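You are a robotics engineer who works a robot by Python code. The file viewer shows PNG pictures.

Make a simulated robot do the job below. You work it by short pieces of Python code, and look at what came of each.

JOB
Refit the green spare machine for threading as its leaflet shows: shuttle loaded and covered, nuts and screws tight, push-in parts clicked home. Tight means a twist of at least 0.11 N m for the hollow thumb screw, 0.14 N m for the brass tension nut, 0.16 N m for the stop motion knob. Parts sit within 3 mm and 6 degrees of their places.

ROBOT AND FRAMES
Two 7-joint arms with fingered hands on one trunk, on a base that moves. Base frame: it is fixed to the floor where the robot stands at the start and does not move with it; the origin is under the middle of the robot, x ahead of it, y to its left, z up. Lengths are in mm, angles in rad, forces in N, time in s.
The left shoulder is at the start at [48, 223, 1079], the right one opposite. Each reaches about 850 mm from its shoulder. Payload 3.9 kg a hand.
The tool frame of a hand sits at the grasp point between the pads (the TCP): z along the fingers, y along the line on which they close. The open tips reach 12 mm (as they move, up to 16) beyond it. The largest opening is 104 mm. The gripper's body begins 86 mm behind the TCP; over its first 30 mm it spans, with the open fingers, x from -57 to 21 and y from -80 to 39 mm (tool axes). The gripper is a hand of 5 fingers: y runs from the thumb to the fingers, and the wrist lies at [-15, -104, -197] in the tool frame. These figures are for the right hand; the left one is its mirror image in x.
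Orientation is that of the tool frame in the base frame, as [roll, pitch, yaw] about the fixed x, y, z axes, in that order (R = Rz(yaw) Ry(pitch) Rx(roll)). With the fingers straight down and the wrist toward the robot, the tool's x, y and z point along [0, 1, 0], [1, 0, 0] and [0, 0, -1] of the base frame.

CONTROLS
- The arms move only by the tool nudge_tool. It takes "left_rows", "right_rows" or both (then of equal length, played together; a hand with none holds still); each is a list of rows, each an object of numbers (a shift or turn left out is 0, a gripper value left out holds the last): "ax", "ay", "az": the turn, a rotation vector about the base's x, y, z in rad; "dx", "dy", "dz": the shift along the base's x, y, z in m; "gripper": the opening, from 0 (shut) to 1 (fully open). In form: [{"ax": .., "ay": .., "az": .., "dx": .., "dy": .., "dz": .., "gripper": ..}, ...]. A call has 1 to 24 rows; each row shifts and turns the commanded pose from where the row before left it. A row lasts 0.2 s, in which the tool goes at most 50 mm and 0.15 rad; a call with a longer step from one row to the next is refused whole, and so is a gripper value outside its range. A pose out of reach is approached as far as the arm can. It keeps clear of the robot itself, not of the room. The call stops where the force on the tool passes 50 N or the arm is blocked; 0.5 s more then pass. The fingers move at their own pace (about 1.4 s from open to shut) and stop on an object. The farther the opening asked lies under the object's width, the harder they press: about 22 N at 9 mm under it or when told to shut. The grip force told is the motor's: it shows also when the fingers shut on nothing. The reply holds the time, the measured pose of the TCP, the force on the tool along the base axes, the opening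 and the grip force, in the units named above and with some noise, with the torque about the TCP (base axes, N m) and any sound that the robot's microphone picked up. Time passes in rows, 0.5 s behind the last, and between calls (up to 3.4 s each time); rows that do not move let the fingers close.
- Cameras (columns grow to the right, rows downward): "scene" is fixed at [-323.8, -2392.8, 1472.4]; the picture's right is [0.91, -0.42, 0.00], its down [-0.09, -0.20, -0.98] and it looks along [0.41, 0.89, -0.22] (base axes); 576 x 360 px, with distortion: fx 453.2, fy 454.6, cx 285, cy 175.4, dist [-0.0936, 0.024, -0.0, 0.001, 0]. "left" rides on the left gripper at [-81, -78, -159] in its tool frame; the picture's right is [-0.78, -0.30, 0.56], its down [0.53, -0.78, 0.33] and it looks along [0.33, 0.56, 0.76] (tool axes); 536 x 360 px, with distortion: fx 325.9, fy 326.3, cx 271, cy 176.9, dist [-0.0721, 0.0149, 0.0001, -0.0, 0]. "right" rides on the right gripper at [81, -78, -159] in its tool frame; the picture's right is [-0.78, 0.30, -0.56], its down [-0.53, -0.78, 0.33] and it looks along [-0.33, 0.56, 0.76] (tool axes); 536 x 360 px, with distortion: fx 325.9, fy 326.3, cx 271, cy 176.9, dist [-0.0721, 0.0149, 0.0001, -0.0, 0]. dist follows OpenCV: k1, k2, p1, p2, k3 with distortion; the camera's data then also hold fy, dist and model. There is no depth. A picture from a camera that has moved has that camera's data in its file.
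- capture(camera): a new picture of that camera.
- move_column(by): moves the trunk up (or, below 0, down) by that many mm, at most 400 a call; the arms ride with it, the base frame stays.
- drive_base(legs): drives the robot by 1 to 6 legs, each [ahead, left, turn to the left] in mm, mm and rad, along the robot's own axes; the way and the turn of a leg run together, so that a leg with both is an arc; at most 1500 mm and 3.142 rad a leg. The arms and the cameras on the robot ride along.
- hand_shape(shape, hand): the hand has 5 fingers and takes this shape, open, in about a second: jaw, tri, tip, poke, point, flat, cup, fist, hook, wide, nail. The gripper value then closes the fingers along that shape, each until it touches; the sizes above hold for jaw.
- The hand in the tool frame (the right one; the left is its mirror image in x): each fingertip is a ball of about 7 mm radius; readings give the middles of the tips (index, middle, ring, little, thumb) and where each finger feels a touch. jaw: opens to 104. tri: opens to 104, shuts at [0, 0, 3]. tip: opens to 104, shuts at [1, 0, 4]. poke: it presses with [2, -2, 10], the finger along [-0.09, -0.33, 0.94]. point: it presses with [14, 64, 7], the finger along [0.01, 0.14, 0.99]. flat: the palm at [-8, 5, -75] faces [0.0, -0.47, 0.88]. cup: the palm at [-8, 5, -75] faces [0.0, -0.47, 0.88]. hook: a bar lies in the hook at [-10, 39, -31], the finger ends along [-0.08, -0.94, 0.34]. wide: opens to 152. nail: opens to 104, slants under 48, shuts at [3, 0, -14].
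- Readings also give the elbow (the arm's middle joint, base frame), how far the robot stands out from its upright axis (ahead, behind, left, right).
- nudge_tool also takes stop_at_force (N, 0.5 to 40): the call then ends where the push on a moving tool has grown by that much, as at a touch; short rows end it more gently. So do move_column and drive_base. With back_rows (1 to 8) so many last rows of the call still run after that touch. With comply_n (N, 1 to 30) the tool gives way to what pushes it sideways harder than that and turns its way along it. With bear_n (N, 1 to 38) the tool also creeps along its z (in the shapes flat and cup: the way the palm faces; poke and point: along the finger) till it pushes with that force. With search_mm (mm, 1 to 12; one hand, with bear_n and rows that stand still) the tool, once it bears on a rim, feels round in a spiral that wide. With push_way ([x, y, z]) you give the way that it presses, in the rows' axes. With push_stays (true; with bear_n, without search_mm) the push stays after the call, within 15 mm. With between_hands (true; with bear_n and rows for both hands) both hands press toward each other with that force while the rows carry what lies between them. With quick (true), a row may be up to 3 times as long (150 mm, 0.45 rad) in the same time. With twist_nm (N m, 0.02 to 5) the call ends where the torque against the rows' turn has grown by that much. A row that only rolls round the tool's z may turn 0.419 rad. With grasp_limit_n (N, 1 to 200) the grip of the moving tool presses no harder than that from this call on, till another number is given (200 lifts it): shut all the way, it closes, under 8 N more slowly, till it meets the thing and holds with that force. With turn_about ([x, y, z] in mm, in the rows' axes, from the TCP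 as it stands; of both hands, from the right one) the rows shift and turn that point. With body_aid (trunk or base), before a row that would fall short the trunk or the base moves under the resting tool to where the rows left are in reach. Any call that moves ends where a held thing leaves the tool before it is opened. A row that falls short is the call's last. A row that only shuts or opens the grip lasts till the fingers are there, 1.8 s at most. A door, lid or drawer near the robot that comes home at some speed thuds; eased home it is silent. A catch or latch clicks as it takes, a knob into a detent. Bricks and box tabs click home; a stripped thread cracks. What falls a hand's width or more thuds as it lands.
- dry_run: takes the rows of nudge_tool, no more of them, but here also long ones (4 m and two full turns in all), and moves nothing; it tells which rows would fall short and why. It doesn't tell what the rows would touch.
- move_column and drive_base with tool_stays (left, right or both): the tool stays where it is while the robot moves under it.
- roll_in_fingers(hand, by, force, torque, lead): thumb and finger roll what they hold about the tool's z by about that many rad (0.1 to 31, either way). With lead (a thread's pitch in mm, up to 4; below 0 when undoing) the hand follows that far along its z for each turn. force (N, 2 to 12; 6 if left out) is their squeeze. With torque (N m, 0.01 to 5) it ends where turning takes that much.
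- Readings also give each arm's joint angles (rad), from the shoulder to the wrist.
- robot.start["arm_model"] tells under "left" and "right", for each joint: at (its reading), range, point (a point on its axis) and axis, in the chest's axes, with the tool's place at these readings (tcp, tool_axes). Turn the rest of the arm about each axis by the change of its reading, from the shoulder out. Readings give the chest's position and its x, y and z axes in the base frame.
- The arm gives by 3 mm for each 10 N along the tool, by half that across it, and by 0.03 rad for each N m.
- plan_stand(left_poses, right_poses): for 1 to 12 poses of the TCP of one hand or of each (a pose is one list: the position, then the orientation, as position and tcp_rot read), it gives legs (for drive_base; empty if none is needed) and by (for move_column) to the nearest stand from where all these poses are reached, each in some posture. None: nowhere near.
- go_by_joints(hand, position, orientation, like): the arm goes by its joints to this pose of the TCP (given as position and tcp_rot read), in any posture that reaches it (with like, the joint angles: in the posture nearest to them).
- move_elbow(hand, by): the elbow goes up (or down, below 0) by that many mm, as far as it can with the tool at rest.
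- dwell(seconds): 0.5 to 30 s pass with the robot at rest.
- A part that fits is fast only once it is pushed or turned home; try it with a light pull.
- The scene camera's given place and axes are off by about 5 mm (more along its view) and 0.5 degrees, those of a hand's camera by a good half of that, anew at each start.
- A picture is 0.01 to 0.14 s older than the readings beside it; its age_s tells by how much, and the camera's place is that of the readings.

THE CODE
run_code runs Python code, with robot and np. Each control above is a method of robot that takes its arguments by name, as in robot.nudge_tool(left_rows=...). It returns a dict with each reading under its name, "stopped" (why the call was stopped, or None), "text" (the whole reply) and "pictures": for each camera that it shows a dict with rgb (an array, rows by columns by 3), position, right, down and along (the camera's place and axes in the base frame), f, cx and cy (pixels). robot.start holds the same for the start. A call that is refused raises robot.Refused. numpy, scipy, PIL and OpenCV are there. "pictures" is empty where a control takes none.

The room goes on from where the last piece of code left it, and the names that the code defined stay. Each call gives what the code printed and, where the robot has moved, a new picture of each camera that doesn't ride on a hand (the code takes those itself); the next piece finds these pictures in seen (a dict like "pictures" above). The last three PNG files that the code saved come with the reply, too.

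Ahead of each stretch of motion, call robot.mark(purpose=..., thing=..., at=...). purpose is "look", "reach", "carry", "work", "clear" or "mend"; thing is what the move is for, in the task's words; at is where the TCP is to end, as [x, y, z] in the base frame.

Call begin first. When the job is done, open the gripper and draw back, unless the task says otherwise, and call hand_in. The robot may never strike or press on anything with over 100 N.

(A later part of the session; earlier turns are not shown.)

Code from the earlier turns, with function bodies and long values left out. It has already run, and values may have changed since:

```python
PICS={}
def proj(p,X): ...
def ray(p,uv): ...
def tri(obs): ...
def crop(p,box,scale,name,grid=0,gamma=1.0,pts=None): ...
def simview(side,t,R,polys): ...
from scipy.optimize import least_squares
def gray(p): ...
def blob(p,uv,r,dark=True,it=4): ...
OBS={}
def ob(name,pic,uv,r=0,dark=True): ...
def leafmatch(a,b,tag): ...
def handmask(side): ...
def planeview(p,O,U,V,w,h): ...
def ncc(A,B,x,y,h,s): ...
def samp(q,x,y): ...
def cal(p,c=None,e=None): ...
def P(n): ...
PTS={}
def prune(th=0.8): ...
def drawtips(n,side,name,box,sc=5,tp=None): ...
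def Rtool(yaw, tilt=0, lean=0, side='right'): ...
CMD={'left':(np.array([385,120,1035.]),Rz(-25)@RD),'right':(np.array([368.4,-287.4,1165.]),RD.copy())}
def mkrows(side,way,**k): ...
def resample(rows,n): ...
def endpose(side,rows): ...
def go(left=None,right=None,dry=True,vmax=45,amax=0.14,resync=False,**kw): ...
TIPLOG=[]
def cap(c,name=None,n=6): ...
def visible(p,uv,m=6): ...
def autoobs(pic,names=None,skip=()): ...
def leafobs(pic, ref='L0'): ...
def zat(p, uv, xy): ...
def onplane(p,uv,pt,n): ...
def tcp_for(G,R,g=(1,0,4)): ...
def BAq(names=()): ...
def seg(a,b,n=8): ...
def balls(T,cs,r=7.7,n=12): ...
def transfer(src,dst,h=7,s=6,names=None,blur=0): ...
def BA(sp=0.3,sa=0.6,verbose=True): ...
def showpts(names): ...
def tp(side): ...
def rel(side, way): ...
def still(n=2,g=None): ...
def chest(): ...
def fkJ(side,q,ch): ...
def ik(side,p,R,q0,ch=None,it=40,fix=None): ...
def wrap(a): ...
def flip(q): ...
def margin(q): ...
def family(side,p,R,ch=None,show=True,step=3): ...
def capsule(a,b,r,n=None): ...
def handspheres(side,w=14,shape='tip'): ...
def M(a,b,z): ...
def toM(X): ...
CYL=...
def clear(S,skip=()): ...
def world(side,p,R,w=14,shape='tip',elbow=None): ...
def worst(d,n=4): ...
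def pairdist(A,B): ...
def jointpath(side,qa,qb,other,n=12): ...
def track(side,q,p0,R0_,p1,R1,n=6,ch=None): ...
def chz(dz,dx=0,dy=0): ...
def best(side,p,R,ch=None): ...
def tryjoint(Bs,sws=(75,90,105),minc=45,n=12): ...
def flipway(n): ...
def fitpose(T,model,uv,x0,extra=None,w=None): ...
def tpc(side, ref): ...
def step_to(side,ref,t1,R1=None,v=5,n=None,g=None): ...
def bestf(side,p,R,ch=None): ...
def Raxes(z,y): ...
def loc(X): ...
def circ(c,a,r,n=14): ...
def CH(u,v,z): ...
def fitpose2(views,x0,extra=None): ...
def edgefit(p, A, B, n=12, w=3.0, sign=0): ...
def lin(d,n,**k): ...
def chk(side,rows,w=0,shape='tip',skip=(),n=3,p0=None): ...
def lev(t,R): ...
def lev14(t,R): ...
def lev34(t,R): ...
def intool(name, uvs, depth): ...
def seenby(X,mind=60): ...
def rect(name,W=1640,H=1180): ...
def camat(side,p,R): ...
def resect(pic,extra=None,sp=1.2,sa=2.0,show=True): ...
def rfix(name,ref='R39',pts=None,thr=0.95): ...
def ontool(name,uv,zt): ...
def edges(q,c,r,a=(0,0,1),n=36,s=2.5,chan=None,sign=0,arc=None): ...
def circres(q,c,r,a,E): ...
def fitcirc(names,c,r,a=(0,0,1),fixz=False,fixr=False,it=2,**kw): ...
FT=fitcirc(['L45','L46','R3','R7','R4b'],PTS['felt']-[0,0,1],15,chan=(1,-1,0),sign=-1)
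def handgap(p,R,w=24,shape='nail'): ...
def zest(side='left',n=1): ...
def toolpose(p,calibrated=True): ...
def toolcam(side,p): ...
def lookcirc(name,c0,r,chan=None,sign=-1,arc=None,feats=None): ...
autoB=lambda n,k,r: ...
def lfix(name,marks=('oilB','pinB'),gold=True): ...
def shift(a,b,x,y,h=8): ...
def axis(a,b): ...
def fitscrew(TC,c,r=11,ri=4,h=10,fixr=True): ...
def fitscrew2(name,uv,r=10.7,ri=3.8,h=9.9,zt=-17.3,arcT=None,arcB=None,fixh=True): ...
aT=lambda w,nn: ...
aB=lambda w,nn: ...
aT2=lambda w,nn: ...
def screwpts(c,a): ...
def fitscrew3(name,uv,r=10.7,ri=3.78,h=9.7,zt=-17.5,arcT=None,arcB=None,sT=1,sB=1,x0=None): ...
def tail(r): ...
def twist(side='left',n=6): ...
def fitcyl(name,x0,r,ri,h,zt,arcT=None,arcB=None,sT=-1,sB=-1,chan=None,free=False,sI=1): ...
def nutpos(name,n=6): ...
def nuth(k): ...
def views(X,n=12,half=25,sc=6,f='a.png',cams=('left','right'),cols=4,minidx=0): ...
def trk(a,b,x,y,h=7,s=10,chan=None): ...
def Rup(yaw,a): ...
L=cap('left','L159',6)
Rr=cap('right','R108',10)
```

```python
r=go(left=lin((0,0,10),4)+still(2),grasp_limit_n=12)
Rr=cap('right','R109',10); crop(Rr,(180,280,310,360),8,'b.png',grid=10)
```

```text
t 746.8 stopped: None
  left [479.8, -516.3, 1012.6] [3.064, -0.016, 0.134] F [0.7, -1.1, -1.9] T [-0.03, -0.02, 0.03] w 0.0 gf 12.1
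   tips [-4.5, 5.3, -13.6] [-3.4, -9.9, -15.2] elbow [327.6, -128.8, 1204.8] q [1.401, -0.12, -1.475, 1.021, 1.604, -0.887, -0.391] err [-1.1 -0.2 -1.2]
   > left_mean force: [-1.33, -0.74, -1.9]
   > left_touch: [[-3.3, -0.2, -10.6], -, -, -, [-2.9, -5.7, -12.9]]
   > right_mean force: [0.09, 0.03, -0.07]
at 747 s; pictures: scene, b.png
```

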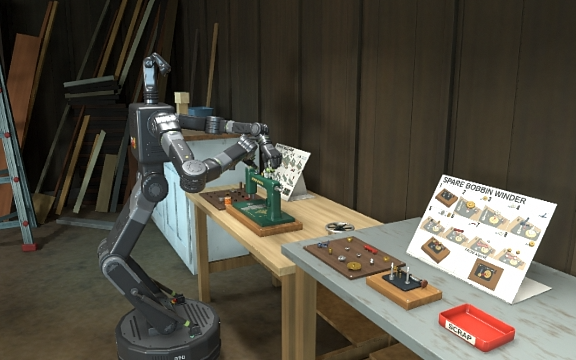

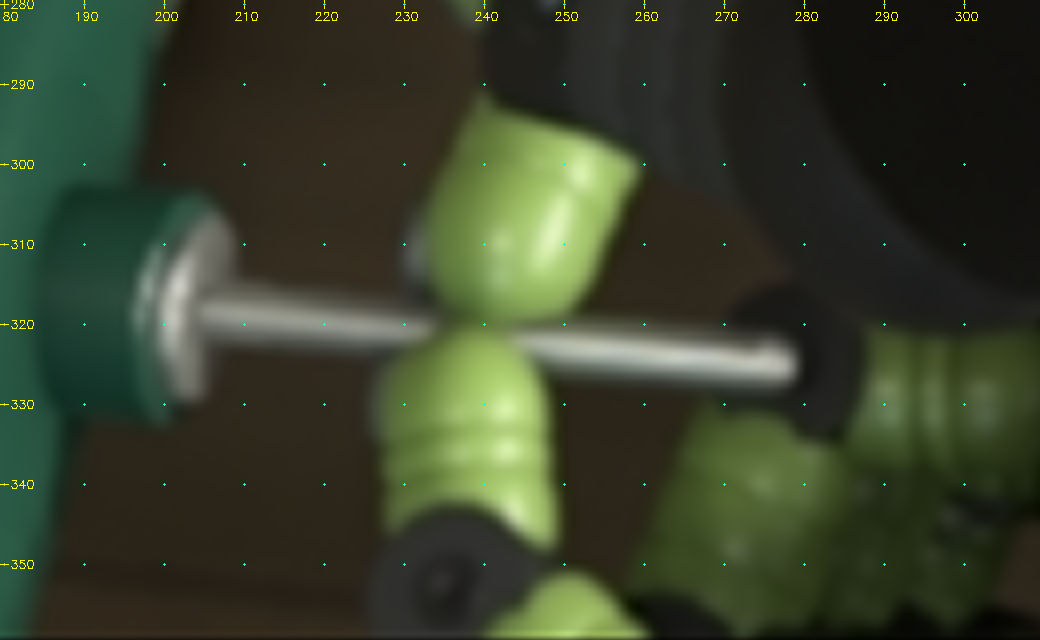

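```python
print(FT); vf=views(FT[:3] if len(FT)>3 else FT,n=8,half=35,sc=4.3,f='a.png'); vs=views((391.8,-126,795),n=8,half=50,sc=3,f='b.png')
for t in TIPLOG:
    if t[1]=='nail' and t[2]>28: print(t[2],t[3][0],t[3][4],t[3][1])
```

```text
[520.59 -77.66 781.42  16.13]
[(129, 'L118'), (150, 'L117'), (186, 'L151'), (198, 'L144'), (206, 'L153'), (216, 'L143'), (217, 'L107'), (242, 'L81')]
[(129, 'L74'), (149, 'L81'), (173, 'L86'), (194, 'L85'), (195, 'L99'), (208, 'R3'), (262, 'L97'), (285, 'L36')]
31.9 [1.4, 22.6, -13.9] [1.7, -24.7, -14.4] [-8.9, -3.5, -47.2]
47.0 [-1.5, 30.8, -12.8] [-1.1, -30.0, -15.7] [8.9, -4.0, -47.3]
45.7 [-1.4, 30.6, -13.6] [-1.1, -30.0, -15.7] [8.9, -4.0, -47.3]
33.7 [-2.2, 22.8, -13.8] [-1.8, -26.2, -14.7] [8.6, -3.1, -54.5]
32.9 [-1.6, 23.2, -12.3] [-1.8, -26.2, -14.7] [8.9, -3.0, -56.4]
31.8 [-1.6, 23.2, -12.3] [-1.8, -26.3, -14.5] [8.9, -3.0, -56.4]
31.7 [-1.6, 23.2, -12.3] [-1.8, -26.3, -14.5] [8.9, -3.0, -56.4]
31.7 [-1.6, 23.2, -12.3] [-1.9, -25.7, -14.9] [8.9, -3.0, -56.4]
32.0 [-1.6, 23.2, -12.3] [-1.6, -24.4, -13.8] [8.9, -3.0, -56.4]
46.1 [-1.1, 29.9, -13.8] [-1.4, -31.3, -13.5] [9.2, -4.2, -47.3]
46.1 [-1.1, 29.9, -13.8] [-1.4, -31.3, -13.5] [9.2, -4.2, -47.3]
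46.5 [-0.7, 30.3, -13.7] [-1.1, -31.4, -15.1] [8.4, -4.1, -46.9]
46.7 [-0.7, 30.3, -13.7] [-1.1, -31.4, -15.1] [8.4, -4.1, -46.9]
33.2 [-2.5, 22.7, -13.9] [-2.1, -26.1, -14.7] [8.8, -4.7, -55.4]
33.0 [-2.5, 22.7, -13.9] [-0.8, -25.3, -13.4] [8.5, -2.9, -56.6]
32.9 [-2.5, 22.7, -13.9] [-0.8, -25.3, -13.4] [8.5, -2.9, -56.6]
32.9 [-2.5, 22.7, -13.9] [-0.8, -25.3, -13.4] [8.5, -2.9, -56.6]
32.9 [-2.5, 22.7, -13.9] [-2.6, -26.4, -14.9] [8.5, -2.9, -56.6]
44.4 [-0.7, 30.6, -13.8] [-0.2, -30.6, -14.8] [8.9, -3.2, -47.1]
44.4 [-0.7, 30.6, -13.8] [-0.2, -30.6, -14.8] [8.9, -3.2, -47.1]
35.5 [-2.3, 24.5, -14.2] [-2.1, -25.8, -14.6] [9.2, -4.2, -46.6]
35.5 [-2.3, 24.5, -14.2] [-2.1, -25.8, -14.6] [9.2, -4.2, -46.6]
36.6 [-1.9, 25.3, -14.3] [-2.3, -26.4, -14.6] [8.9, -3.5, -48.4]
36.6 [-1.9, 25.3, -14.3] [-2.3, -26.4, -14.6] [9.4, -2.6, -47.1]
36.6 [-1.9, 25.3, -14.3] [-2.3, -26.4, -14.6] [9.4, -2.6, -47.1]
36.8 [-2.7, 26.4, -14.1] [-1.1, -25.4, -15.0] [8.6, -4.2, -47.9]
33.4 [-1.9, 21.2, -14.7] [-0.7, -24.0, -16.3] [9.4, -3.7, -47.7]
29.9 [-2.5, 21.5, -14.3] [-2.3, -23.3, -15.4] [8.6, -3.3, -47.3]
29.9 [-2.5, 21.5, -14.3] [-2.3, -23.3, -15.4] [9.3, -3.0, -46.0]
29.9 [-2.5, 21.5, -14.3] [-2.3, -23.3, -15.4] [9.3, -3.0, -46.0]
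29.0 [-1.6, 21.8, -14.0] [-2.4, -21.6, -15.5] [9.0, -3.5, -47.1]
at 747 s; pictures: a.png, b.png
```

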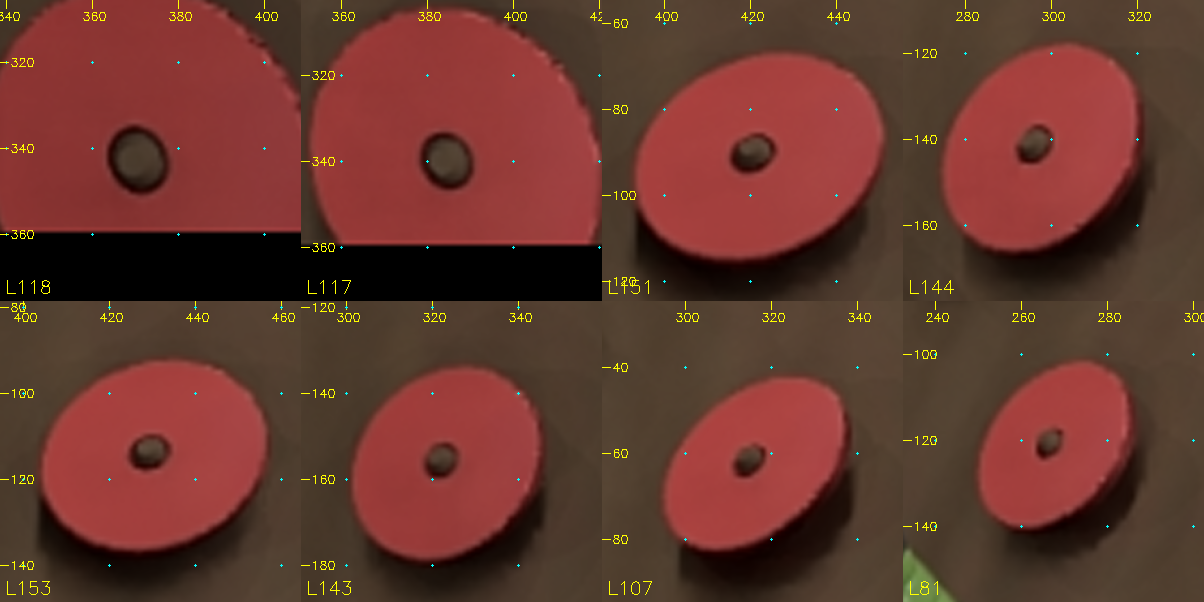

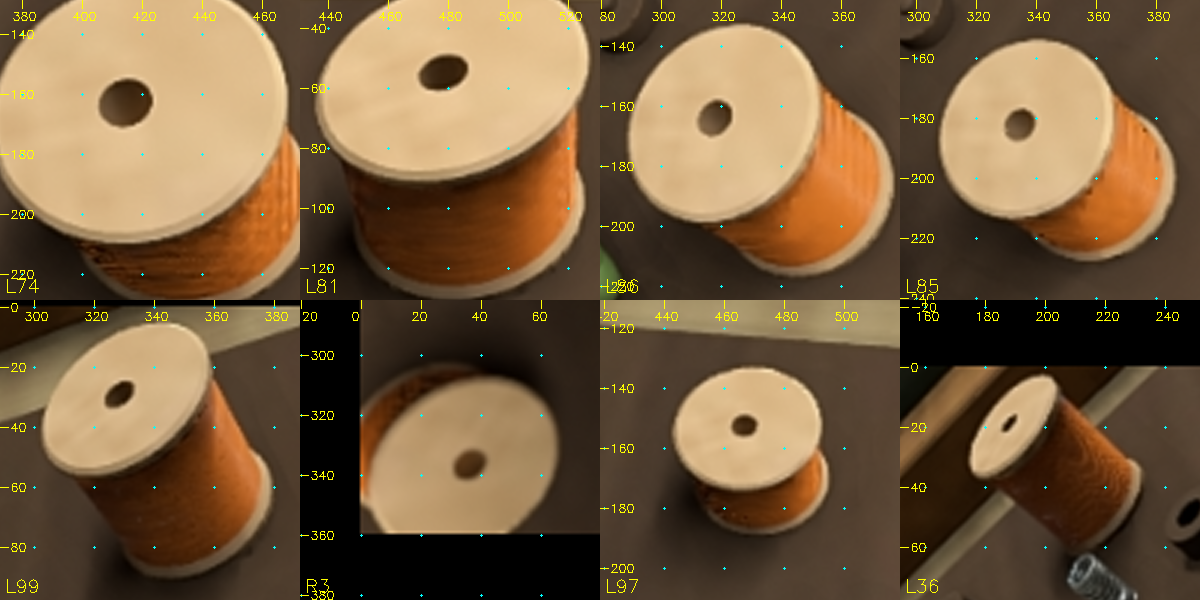

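```python
CYL['pin']=(476.4,-514.6,2.5,1055)
robot.mark(purpose='clear',thing='spool pin',at=[480,-516,1062])
r=go(left=[{'gripper':0.20}],grasp_limit_n=200)
t0,_=tp('left'); R0=CMD['left'][1]
RF=Rtool(-52,0,0,'left'); gF=np.array([-1.6,-1.0,0]); tF=FT[:3]-RF@gF; tF[2]=792
way=rel('left',[(t0+[0,0,50],R0,0.42,25),((515,-400,1075),Rtool(-72,0,0,'left'),0.42,45),((535,-200,1030),Rtool(-58,0,0,'left'),0.42,48),((524,-85,860),RF,0.42,48),(tF,RF,0.42,35)])
rows=mkrows('left',way)
if chk('left',rows,42,'nail',skip=('felt',)):
    robot.mark(purpose='reach',thing='red felt',at=[522,-78,771])
    r=go(left=rows)
    L=cap('left','L160',6); crop(L,(220,180,350,310),7,'a.png',grid=10); tt,RR=toolpose(L)
    red=(1,-0.5,-0.5)
    c=fitcirc(['L160'],FT[:3],16.13,fixz=True,fixr=True,sign=-1,s=5,chan=red,it=3,arc=lambda w,nn: nn[0]<0.2 and w[1]<262); ct=RR.T@(c[:3]-tt); print(tt,ct)
    Rr=cap('right','R110',12); crop(Rr,(180,280,310,360),8,'b.png',grid=10)
```

```text
t 748.3 stopped: None
  left [480.9, -516.3, 1014.6] [3.062, -0.016, 0.134] F [-0.9, -0.3, -0.2] T [0.01, 0.02, 0.0] w 21.1 gf 0.1
   tips [-3.1, 18.3, -14.3] [-2.8, -17.3, -14.6] elbow [329.9, -129.0, 1202.2] q [1.403, -0.122, -1.473, 1.021, 1.606, -0.888, -0.393] err [ 0.  -0.2  0.8]
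   > left_mean force: [-0.28, -0.14, -0.83]
   > right_mean force: [-0.39, 0.04, -0.13]
17 rows; least clearance [('pin', (9, 1)), ('table', (25, 17)), ('oil', (45, 1)), ('pbar', (45, 7)), ('tscrew', (46, 7))]
every row is in reach
t 752.2 stopped: None
  left [520.3, -77.4, 789.4] [3.14, 0.003, 0.665] F [-0.1, -0.5, 0.4] T [-0.02, 0.01, 0.04] w 42.6 gf 0.0
   tips [-0.4, 29.0, -12.4] [-0.5, -30.3, -15.1] elbow [227.6, 143.2, 1124.5] q [1.026, 0.75, -1.548, 1.244, 1.702, -0.534, -0.642] err [-2.7  -0.11 -0.93]
circle [521.37 -78.03 781.42  16.13] rms px 0.13 {'L160': 14}
[520.48 -79.36 790.58] [ 1.54 -0.51  9.16]
at 752 s; pictures: scene, a.png, b.png
```

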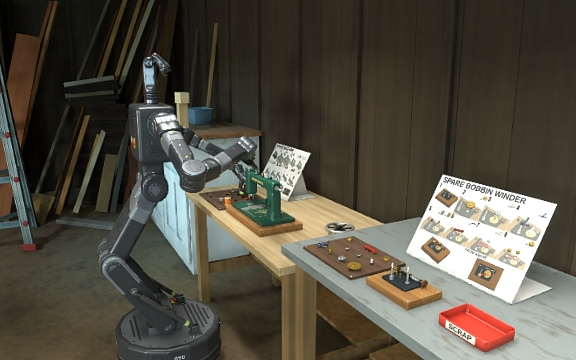

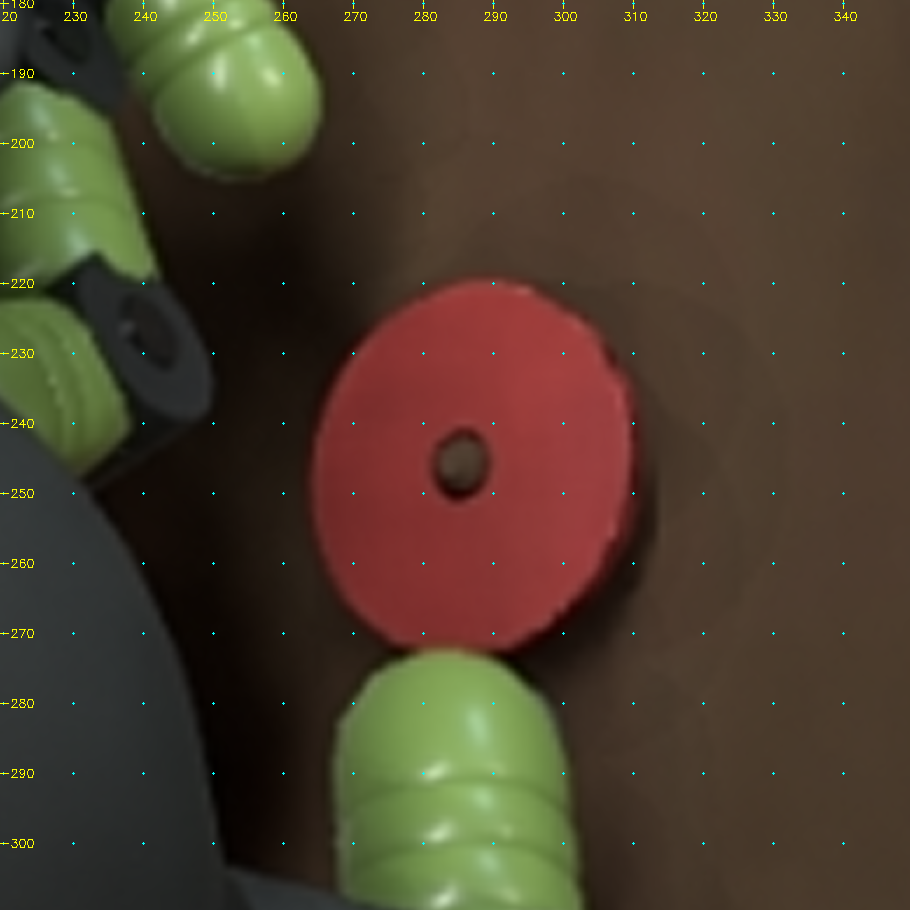

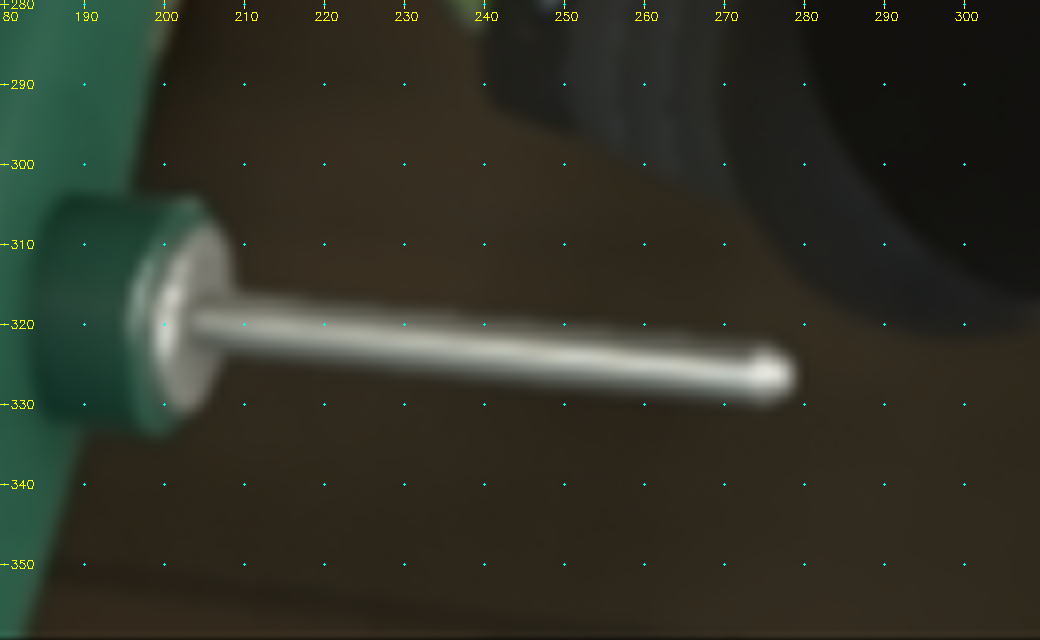

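```python
gF=np.array([-2.0,-1.0,0]); p0,R0=CMD['left']; d=R0@np.r_[ct[:2]-gF[:2],0]
r=go(left=mkrows('left',[(p0+d*0.8+[0,0,-9],R0,None,10),(p0+d*0.8+[0,0,-19.2],R0,None,5.2)]))
L=cap('left','L161',6); crop(L,(215,180,335,300),8,'a.png',grid=10); tt,RR=toolpose(L)
c=fitcirc(['L161'],c[:3],16.13,fixz=True,fixr=True,sign=-1,s=5,chan=red,it=3,arc=lambda w,nn: nn[0]<0.2 and w[1]<262); ct=RR.T@(c[:3]-tt); print(tt,ct)
TC=toolcam('left',L); x=np.r_[ct]
for it in range(3):
    E=edges(TC,x,16.13,(0,0,1),n=60,s=3,sign=-1,chan=red,arc=lambda w,nn: w[1]<262 or w[0]<262)
    x=least_squares(lambda x:circres(TC,x,16.13,(0,0,1),E),x,loss='soft_l1',f_scale=0.3).x
print('by size',x)
```

```text
t 753.7 stopped: None
  left [523.4, -76.0, 771.5] [3.14, 0.001, 0.665] F [1.0, 0.5, 0.0] T [-0.04, -0.01, 0.03] w 42.6 gf 0.1
   tips [-0.4, 29.0, -12.4] [-0.5, -30.3, -15.1] elbow [229.5, 132.7, 1111.2] q [0.984, 0.714, -1.517, 1.168, 1.742, -0.532, -0.726] err [-2.07 -0.14  0.37]
circle [522.3  -77.64 781.42  16.13] rms px 0.09 {'L161': 16}
[523.7  -76.97 774.11] [-1.53 -0.31 -7.3 ]
by size [-2.84 -1.63 -9.38]
at 754 s; pictures: scene, a.png
```

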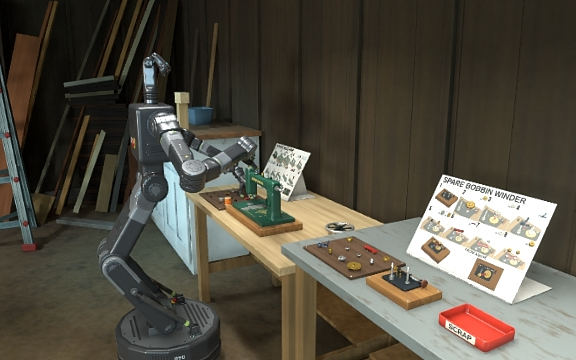

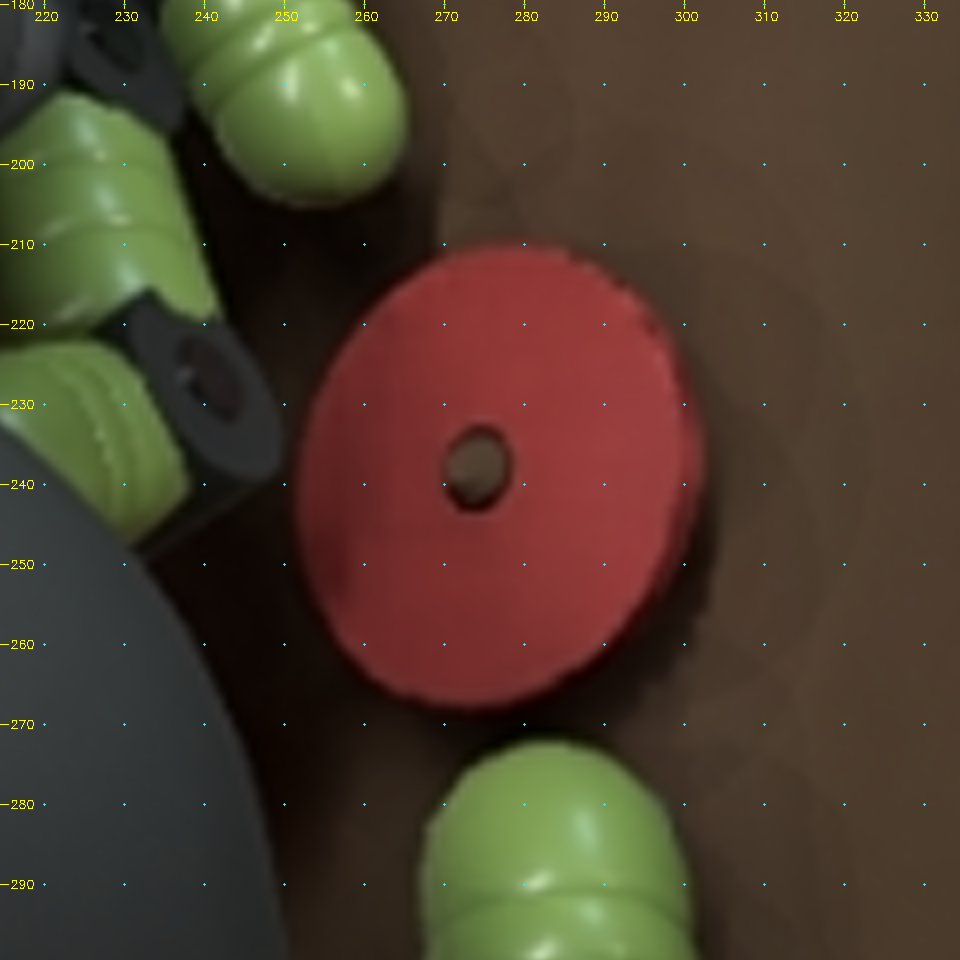

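```python
R0=CMD['left'][1]; d=R0@np.array([-0.5,-0.3,1.3])
r=go(left=lin(d,1)+[{'gripper':0.0}]+still(1),grasp_limit_n=5)
if r['left_grip_width']>20:
    robot.mark(purpose='carry',thing='red felt',at=[478,-515,994])
    r=go(left=lin((0,0,8),2)+lin((0,0,16),2))
L=cap('left','L162',8); crop(L,(215,180,335,300),8,'a.png',grid=10)
```

```text
t 755.8 stopped: None
  left [523.5, -75.7, 771.8] [3.138, 0.001, 0.665] F [0.7, 1.7, 2.2] T [-0.02, 0.03, -0.01] w 24.7 gf 5.3
   tips [-3.4, 19.5, -13.4] [-2.3, -22.4, -14.7] elbow [229.5, 132.7, 1111.2] q [0.984, 0.714, -1.517, 1.166, 1.742, -0.532, -0.728] err [-1.39  0.23  1.97]
   > left_mean force: [-0.12, 0.69, 2.11]
   > left_touch: [[-1.8, 13.9, -8.8], -, -, -, [0.4, -16.3, -7.5]]
   > right_mean force: [-0.32, -0.35, 0.05]
t 757.0 stopped: None
  left [523.2, -75.4, 795.2] [3.14, 0.001, 0.665] F [-0.5, 0.1, -0.4] T [0.04, -0.01, -0.01] w 23.9 gf 5.1
   tips [-3.4, 19.5, -13.4] [-2.6, -22.8, -15.0] elbow [225.1, 143.1, 1124.4] q [1.026, 0.752, -1.529, 1.244, 1.695, -0.553, -0.642] err [-1.69  0.53  1.37]
   > left_touch: [[-2.0, 15.1, -7.3], -, -, -, [-0.5, -17.3, -6.9]]
at 757 s; pictures: scene, a.png
```

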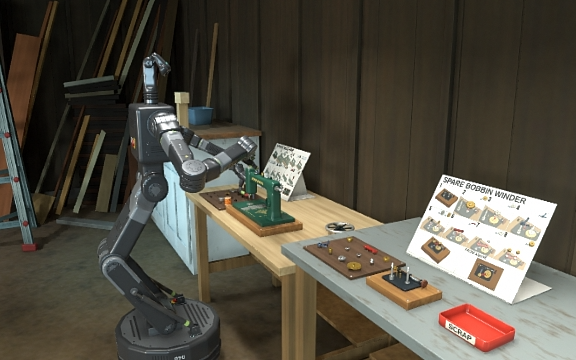

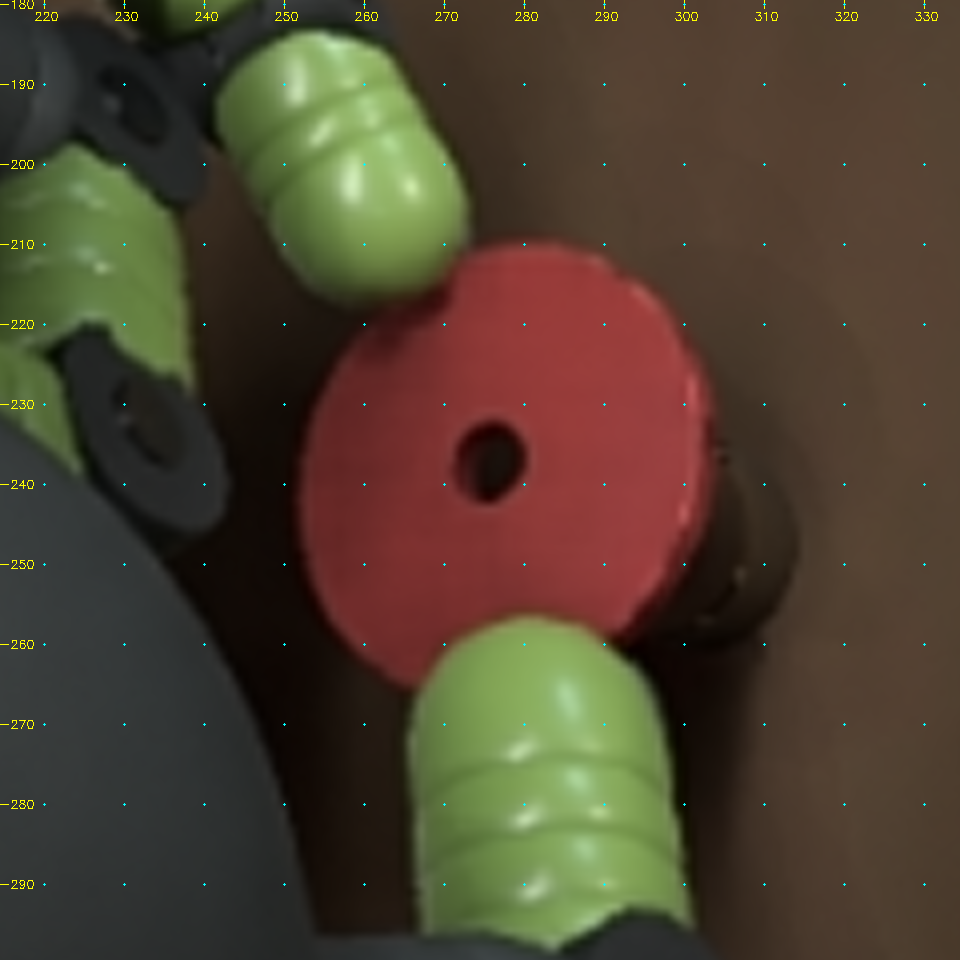

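```python
aT=lambda w,nn: not(256<w[0]<273 and w[1]<222) and not(264<w[0]<296 and w[1]>252) and nn[0]<0.5
x1,E=fitcyl('L161',[-2.7,-1.5,-9,0,0],16.13,2.9,2.2,-9,chan=red,free=True,arcT=lambda w,nn:nn[0]<0.5,arcB=lambda w,nn:nn[0]>0.6)
x2,E=fitcyl('L162',[-3.2,-1.0,-8.5,0,0],x1[5],x1[6],x1[7],-8.5,chan=red,arcT=aT,arcB=lambda w,nn:nn[0]>0.6)
cF=x2[:3]; aF=axis(x2[3]-x1[3],x2[4]-x1[4]); print(np.degrees(x2[3:5]-x1[3:5]))
rfix('R110'); Q=P('R110'); o=Q['position']; d=np.ravel(ray(Q,(275.3,326.3))); s=((np.array([476.4,-514.6])-o[:2])@d[:2])/(d[:2]@d[:2]); PTOP=o+s*d+[0,0,2.5]; print(PTOP)
RF2=Rup(-80,aF); tgt=np.r_[476.3,-514.7,PTOP[2]+8]-RF2@cF; print(tgt,handgap(tgt,RF2,25),handgap(tgt-[0,0,60],RF2,42),best('left',tgt-[0,0,60],RF2))
R0=CMD['left'][1]
way=rel('left',[((523,-80,850),R0,None,20),((530,-170,1020),Rup(-58,aF),None,30),((515,-340,1085),Rup(-70,aF),None,32),((484,-495,1080),RF2,None,32),(tgt,RF2,None,16)])
rows=mkrows('left',way); ok=chk('left',rows,24,'nail',skip=('felt',))
```

```text
L161 39 30 13 c [-2.12 -0.95 -9.  ] tilt [-1.2 -0.4] r,ri,h [15.88  3.04  2.88] rms 0.89
L162 24 30 15 c [-2.68 -0.51 -8.17] tilt [ 3.6 -3.2] r,ri,h [15.88  2.97  2.88] rms 1.2
[ 4.77 -2.73]
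R110 10 rms 0.09 [-0.25  0.76  0.23  0.49 -0.11 -0.44]
[ 476.47 -514.73 1056.5 ]
[ 478.42 -515.24 1056.17] 50.63570421621348 32.51229608483477 (75, 0.22, [1.35, -0.18, -1.42, 0.88, 1.63, -0.96, -0.43])
23 rows; least clearance [('pin', (13, 23)), ('table', (46, 1)), ('tscrew', (57, 14)), ('pbar', (57, 14)), ('head', (58, 13))]
every row is in reach
at 757 s; pictures: scene
```

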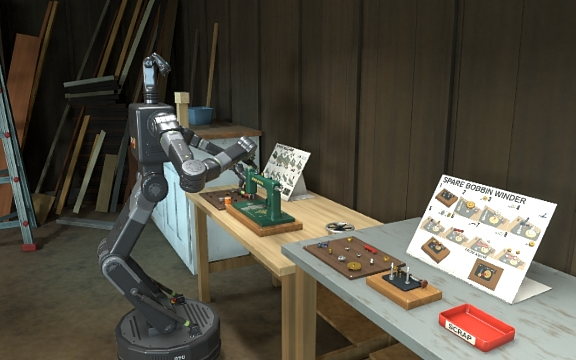

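```python
r=go(left=rows)
L=cap('left','L163',8); Rr=cap('right','R111',10)
crop(L,(225,190,355,300),7,'a.png',grid=10); crop(Rr,(240,280,330,360),11,'b.png',grid=10); print(toolpose(L)[0])
```

```text
t 762.8 stopped: None
  left [477.9, -515.4, 1054.7] [3.092, 0.085, 0.178] F [-0.2, -0.2, 0.2] T [-0.02, -0.01, 0.01] w 24.3 gf 4.9
   tips [-3.4, 19.5, -13.4] [-1.8, -22.6, -13.6] elbow [332.7, -136.1, 1233.5] q [1.501, -0.147, -1.471, 0.949, 1.759, -0.981, -0.36] err [-2.15 -1.14  0.51]
   > left_touch: [[1.5, 14.2, -7.5], -, -, -, [1.1, -17.1, -6.8]]
[ 477.8  -516.38 1056.37]
at 763 s; pictures: scene, a.png, b.png
```

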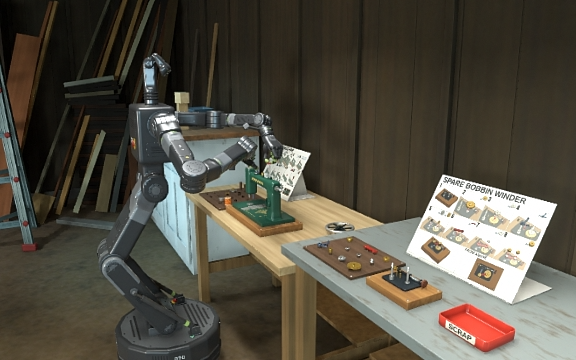

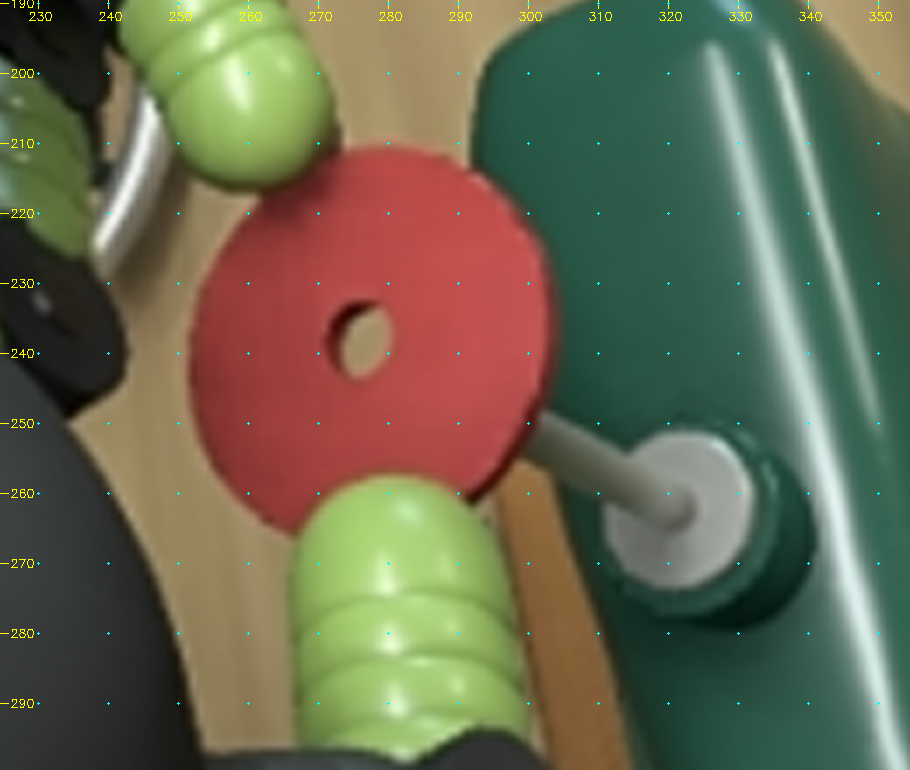

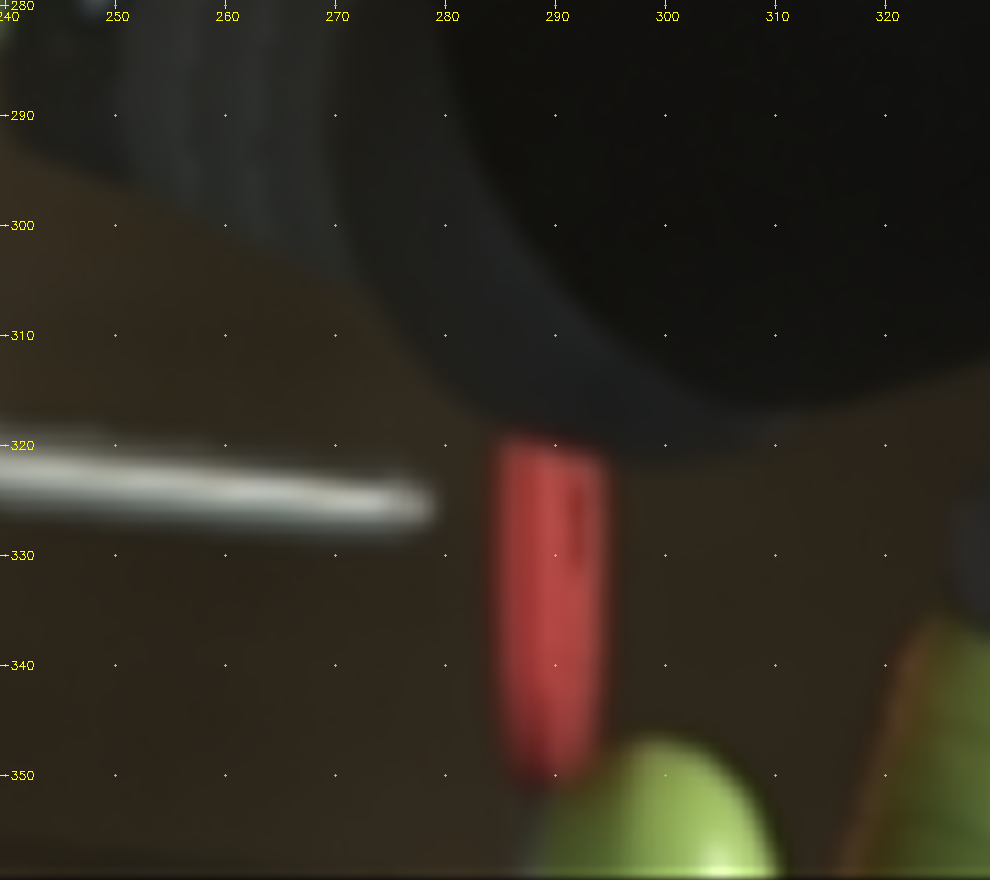

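```python
PTS['collar']=np.array([476.4,-514.65,1001.6]); OBS.setdefault('collar',{})
rfix('R111'); Q=P('R111')
cc=fitcirc(['L163'],PTS['collar'],8.03,fixz=True,fixr=True,sign=-1,s=4,it=3,arc=lambda w,nn:nn@[-0.8,-0.6]<0.7); uv=proj(P('L163'),cc[:3])[0]
ob('collar','L163',uv,4); resect('L163'); T=P('L163')
Hf=tri([(T,(276.0,238.2)),(Q,(291.7,327.0))]); print(Hf)
o=Q['position']; d=np.ravel(ray(Q,(275.5,325.4))); s=((np.array([476.4,-514.65])-o[:2])@d[:2])/(d[:2]@d[:2]); Pd=o+s*d; print(Pd,'offset',Pd-Hf[0])
crop(PICS['L163'],(255,215,345,285),11,'a.png',pts=proj(T,np.vstack([circ(np.r_[Pd[:2],z],(0,0,1),2.5,8) for z in(1002,1015,1030,1054)])))
```

```text
R111 10 rms 0.08 [ 0.3   0.31 -0.18 -1.13  0.19 -1.95]
circle [ 475.08 -515.22 1001.6     8.03] rms px 0.21 {'L163': 26}
L163 1 rms 0.01 [ 0.49 -0.33  0.02  0.21  0.3  -0.11]
(array([ 474.92, -515.57, 1064.99]), [0.32, 0.32])
[ 476.53 -514.88 1053.58] offset [  1.61   0.69 -11.41]
at 763 s; pictures: a.png
```

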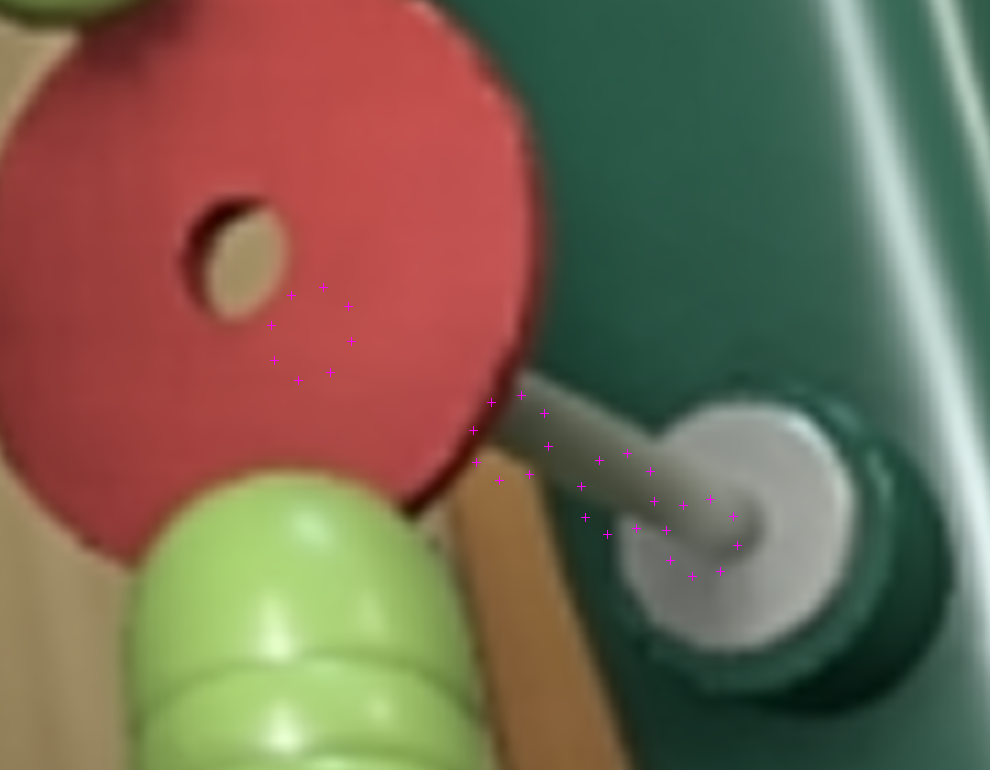

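```python
print(uv,OBS['collar'])
OBS['collar']['L163']=tuple(uv); resect('L163'); T=P('L163'); print(proj(T,PTS['collar']))
Hf=tri([(T,(276.0,238.2)),(Q,(291.7,327.0))]); print(Hf,'offset',Pd-Hf[0])
crop(PICS['L163'],(255,215,345,285),11,'a.png',pts=proj(T,np.vstack([circ(np.r_[Pd[:2],z],(0,0,1),2.5,8) for z in(1002,1015,1030,1054)])))
```

```text
[321.1  261.97] {'L163': (318.74, 263.82)}
L163 1 rms 0.02 [-0.94  0.76 -0.06 -0.47 -0.55  0.21]
[[321.08 261.99]]
(array([ 476.79, -514.74, 1064.89]), [0.13, 0.13]) offset [ -0.26  -0.14 -11.31]
at 763 s; pictures: a.png
```

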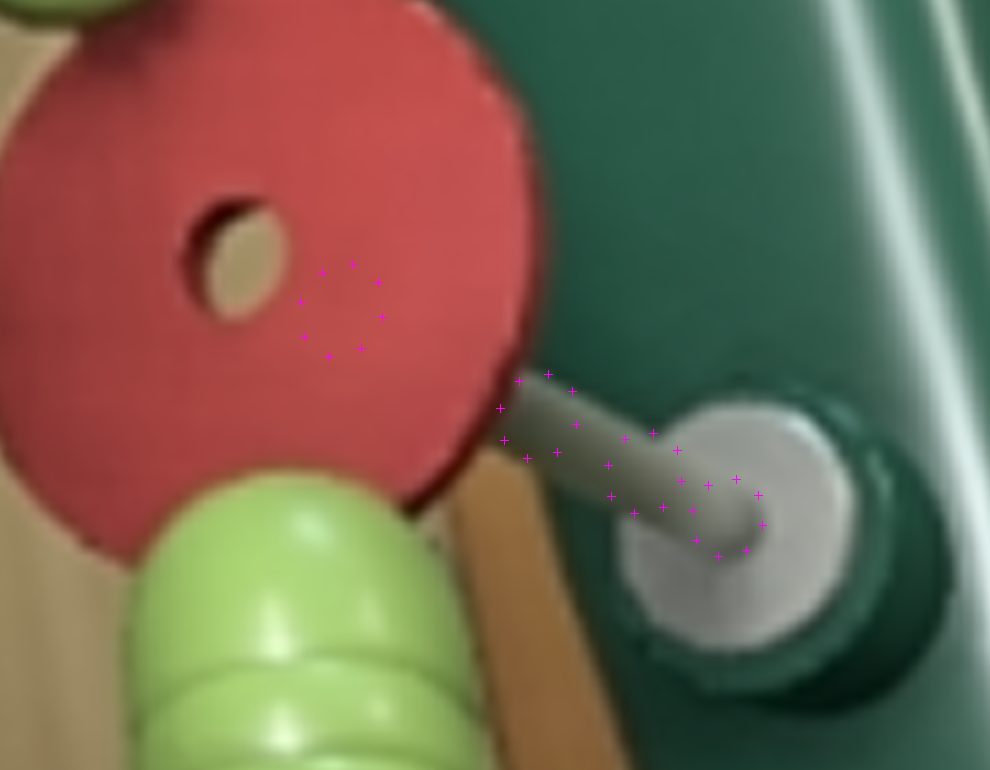

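```python
r=go(left=lin((-0.25,-0.15,-4),1)+lin((0,0,-11),5),stop_at_force=1.8)
L=cap('left','L164',6); Rr=cap('right','R112',8)
crop(L,(225,190,355,300),7,'a.png',grid=10); crop(Rr,(230,280,330,360),9,'b.png',grid=10)
```

```text
t 764.4 stopped: None
  left [479.1, -514.3, 1039.3] [3.092, 0.085, 0.178] F [0.2, -0.2, -0.6] T [-0.04, 0.01, -0.01] w 24.3 gf 5.5
   tips [-2.0, 18.8, -12.8] [-2.2, -21.9, -14.7] elbow [329.1, -133.5, 1227.9] q [1.473, -0.143, -1.478, 0.951, 1.744, -0.962, -0.368] err [-0.7   0.11  0.11]
   > left_touch: [[1.3, 14.2, -7.0], -, -, -, [1.5, -16.2, -7.3]]
at 764 s; pictures: scene, a.png, b.png
```

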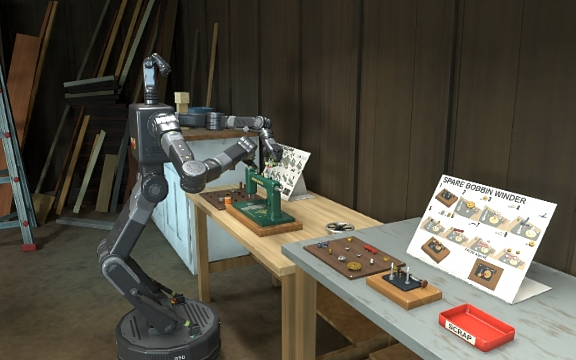

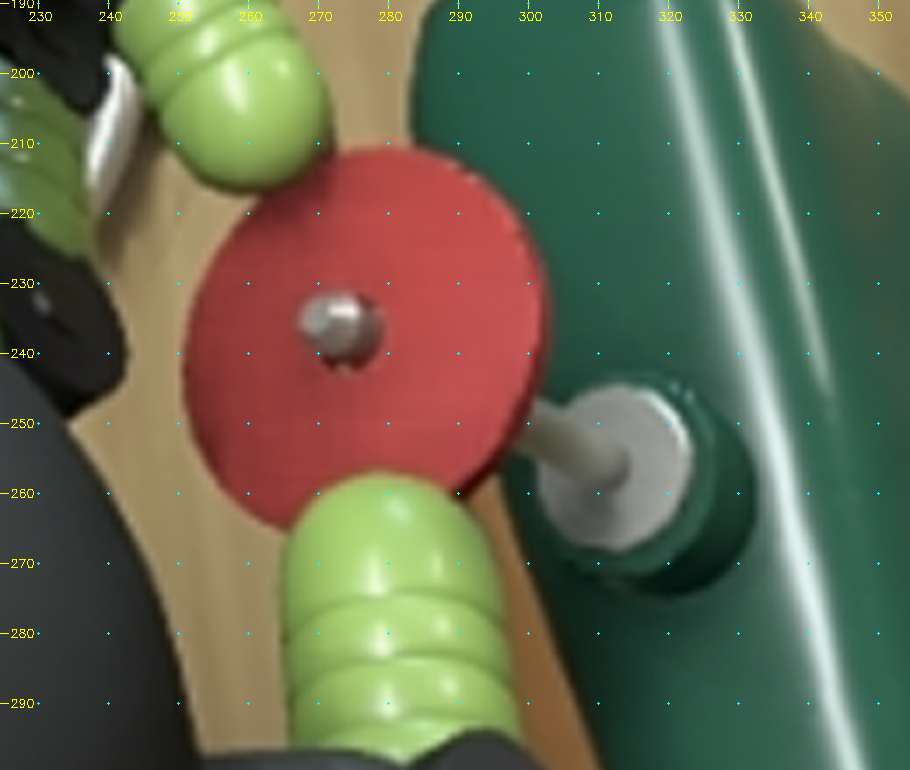

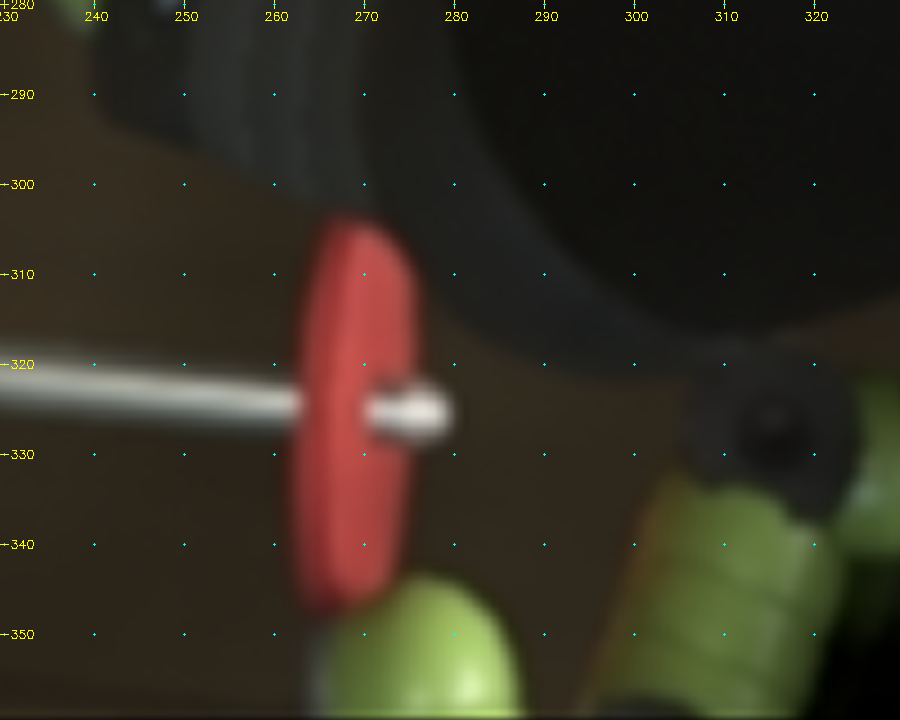

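```python
r=go(left=lin((0,0,-44),9),stop_at_force=3)
Rr=cap('right','R113',8); crop(Rr,(180,280,310,360),8,'b.png',grid=10)
nm=['L81','L86','L85','L99','L97','L74']
sp=fitcirc(nm,np.array([391.8,-126,810.4]),3.4,sign=1,s=2.5,it=3); sp2=fitcirc(nm,sp[:3],18.5,fixz=True,sign=-1,s=3,it=3,chan=(0,0.5,0.5))
SPL=sp[:3].copy(); print(CYL['spool'])
for yaw in(-30,-45,-60,-75): 
    p=SPL+[0,0,-20]; R=Rtool(yaw,0,0,'left'); print(yaw,best('left',p,R),sorted([(round(v),k) for k,v in clear(world('left',p,R,48,'nail'),('spool','felt')).items()])[:4])
```

```text
t 766.6 stopped: None
  left [478.2, -513.6, 995.3] [3.093, 0.086, 0.177] F [-0.5, -0.4, -0.2] T [0.02, 0.06, 0.05] w 24.0 gf 4.8
   tips [-3.2, 19.5, -13.4] [-2.2, -21.9, -14.7] elbow [328.3, -135.4, 1200.5] q [1.398, -0.154, -1.513, 0.92, 1.723, -0.904, -0.414] err [-1.6   0.81  0.11]
   > left_touch: [[2.6, 14.0, -6.5], -, -, -, [0.7, -16.9, -7.1]]
circle [ 391.33 -126.19  811.86    3.09] rms px 0.57 {'L81': 9, 'L86': 36, 'L85': 36, 'L99': 36, 'L97': 36, 'L74': 36}
circle [ 391.01 -126.07  811.48   17.26] rms px 1.20 {'L81': 22, 'L86': 36, 'L85': 36, 'L99': 36, 'L97': 36, 'L74': 36}
(391.7, -126, 21, 813)
-30 (60, 0.62, [0.25, 0.75, -0.78, 1.89, 0.5, -0.9, 0.34]) [(23, 'bobbin'), (26, 'table'), (53, 'wood'), (60, 'knob')]
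-45 (60, 0.68, [0.26, 0.74, -0.72, 1.83, 0.79, -0.87, -0.11]) [(18, 'bobbin'), (26, 'table'), (44, 'wood'), (49, 'knob')]
-60 (60, 0.77, [0.31, 0.73, -0.71, 1.74, 1.05, -0.93, -0.52]) [(18, 'bobbin'), (26, 'table'), (38, 'knob'), (38, 'wood')]
-75 (60, 0.87, [0.38, 0.71, -0.73, 1.65, 1.26, -1.04, -0.87]) [(19, 'bobbin'), (26, 'table'), (30, 'knob'), (35, 'wood')]
at 767 s; pictures: scene, b.png
```

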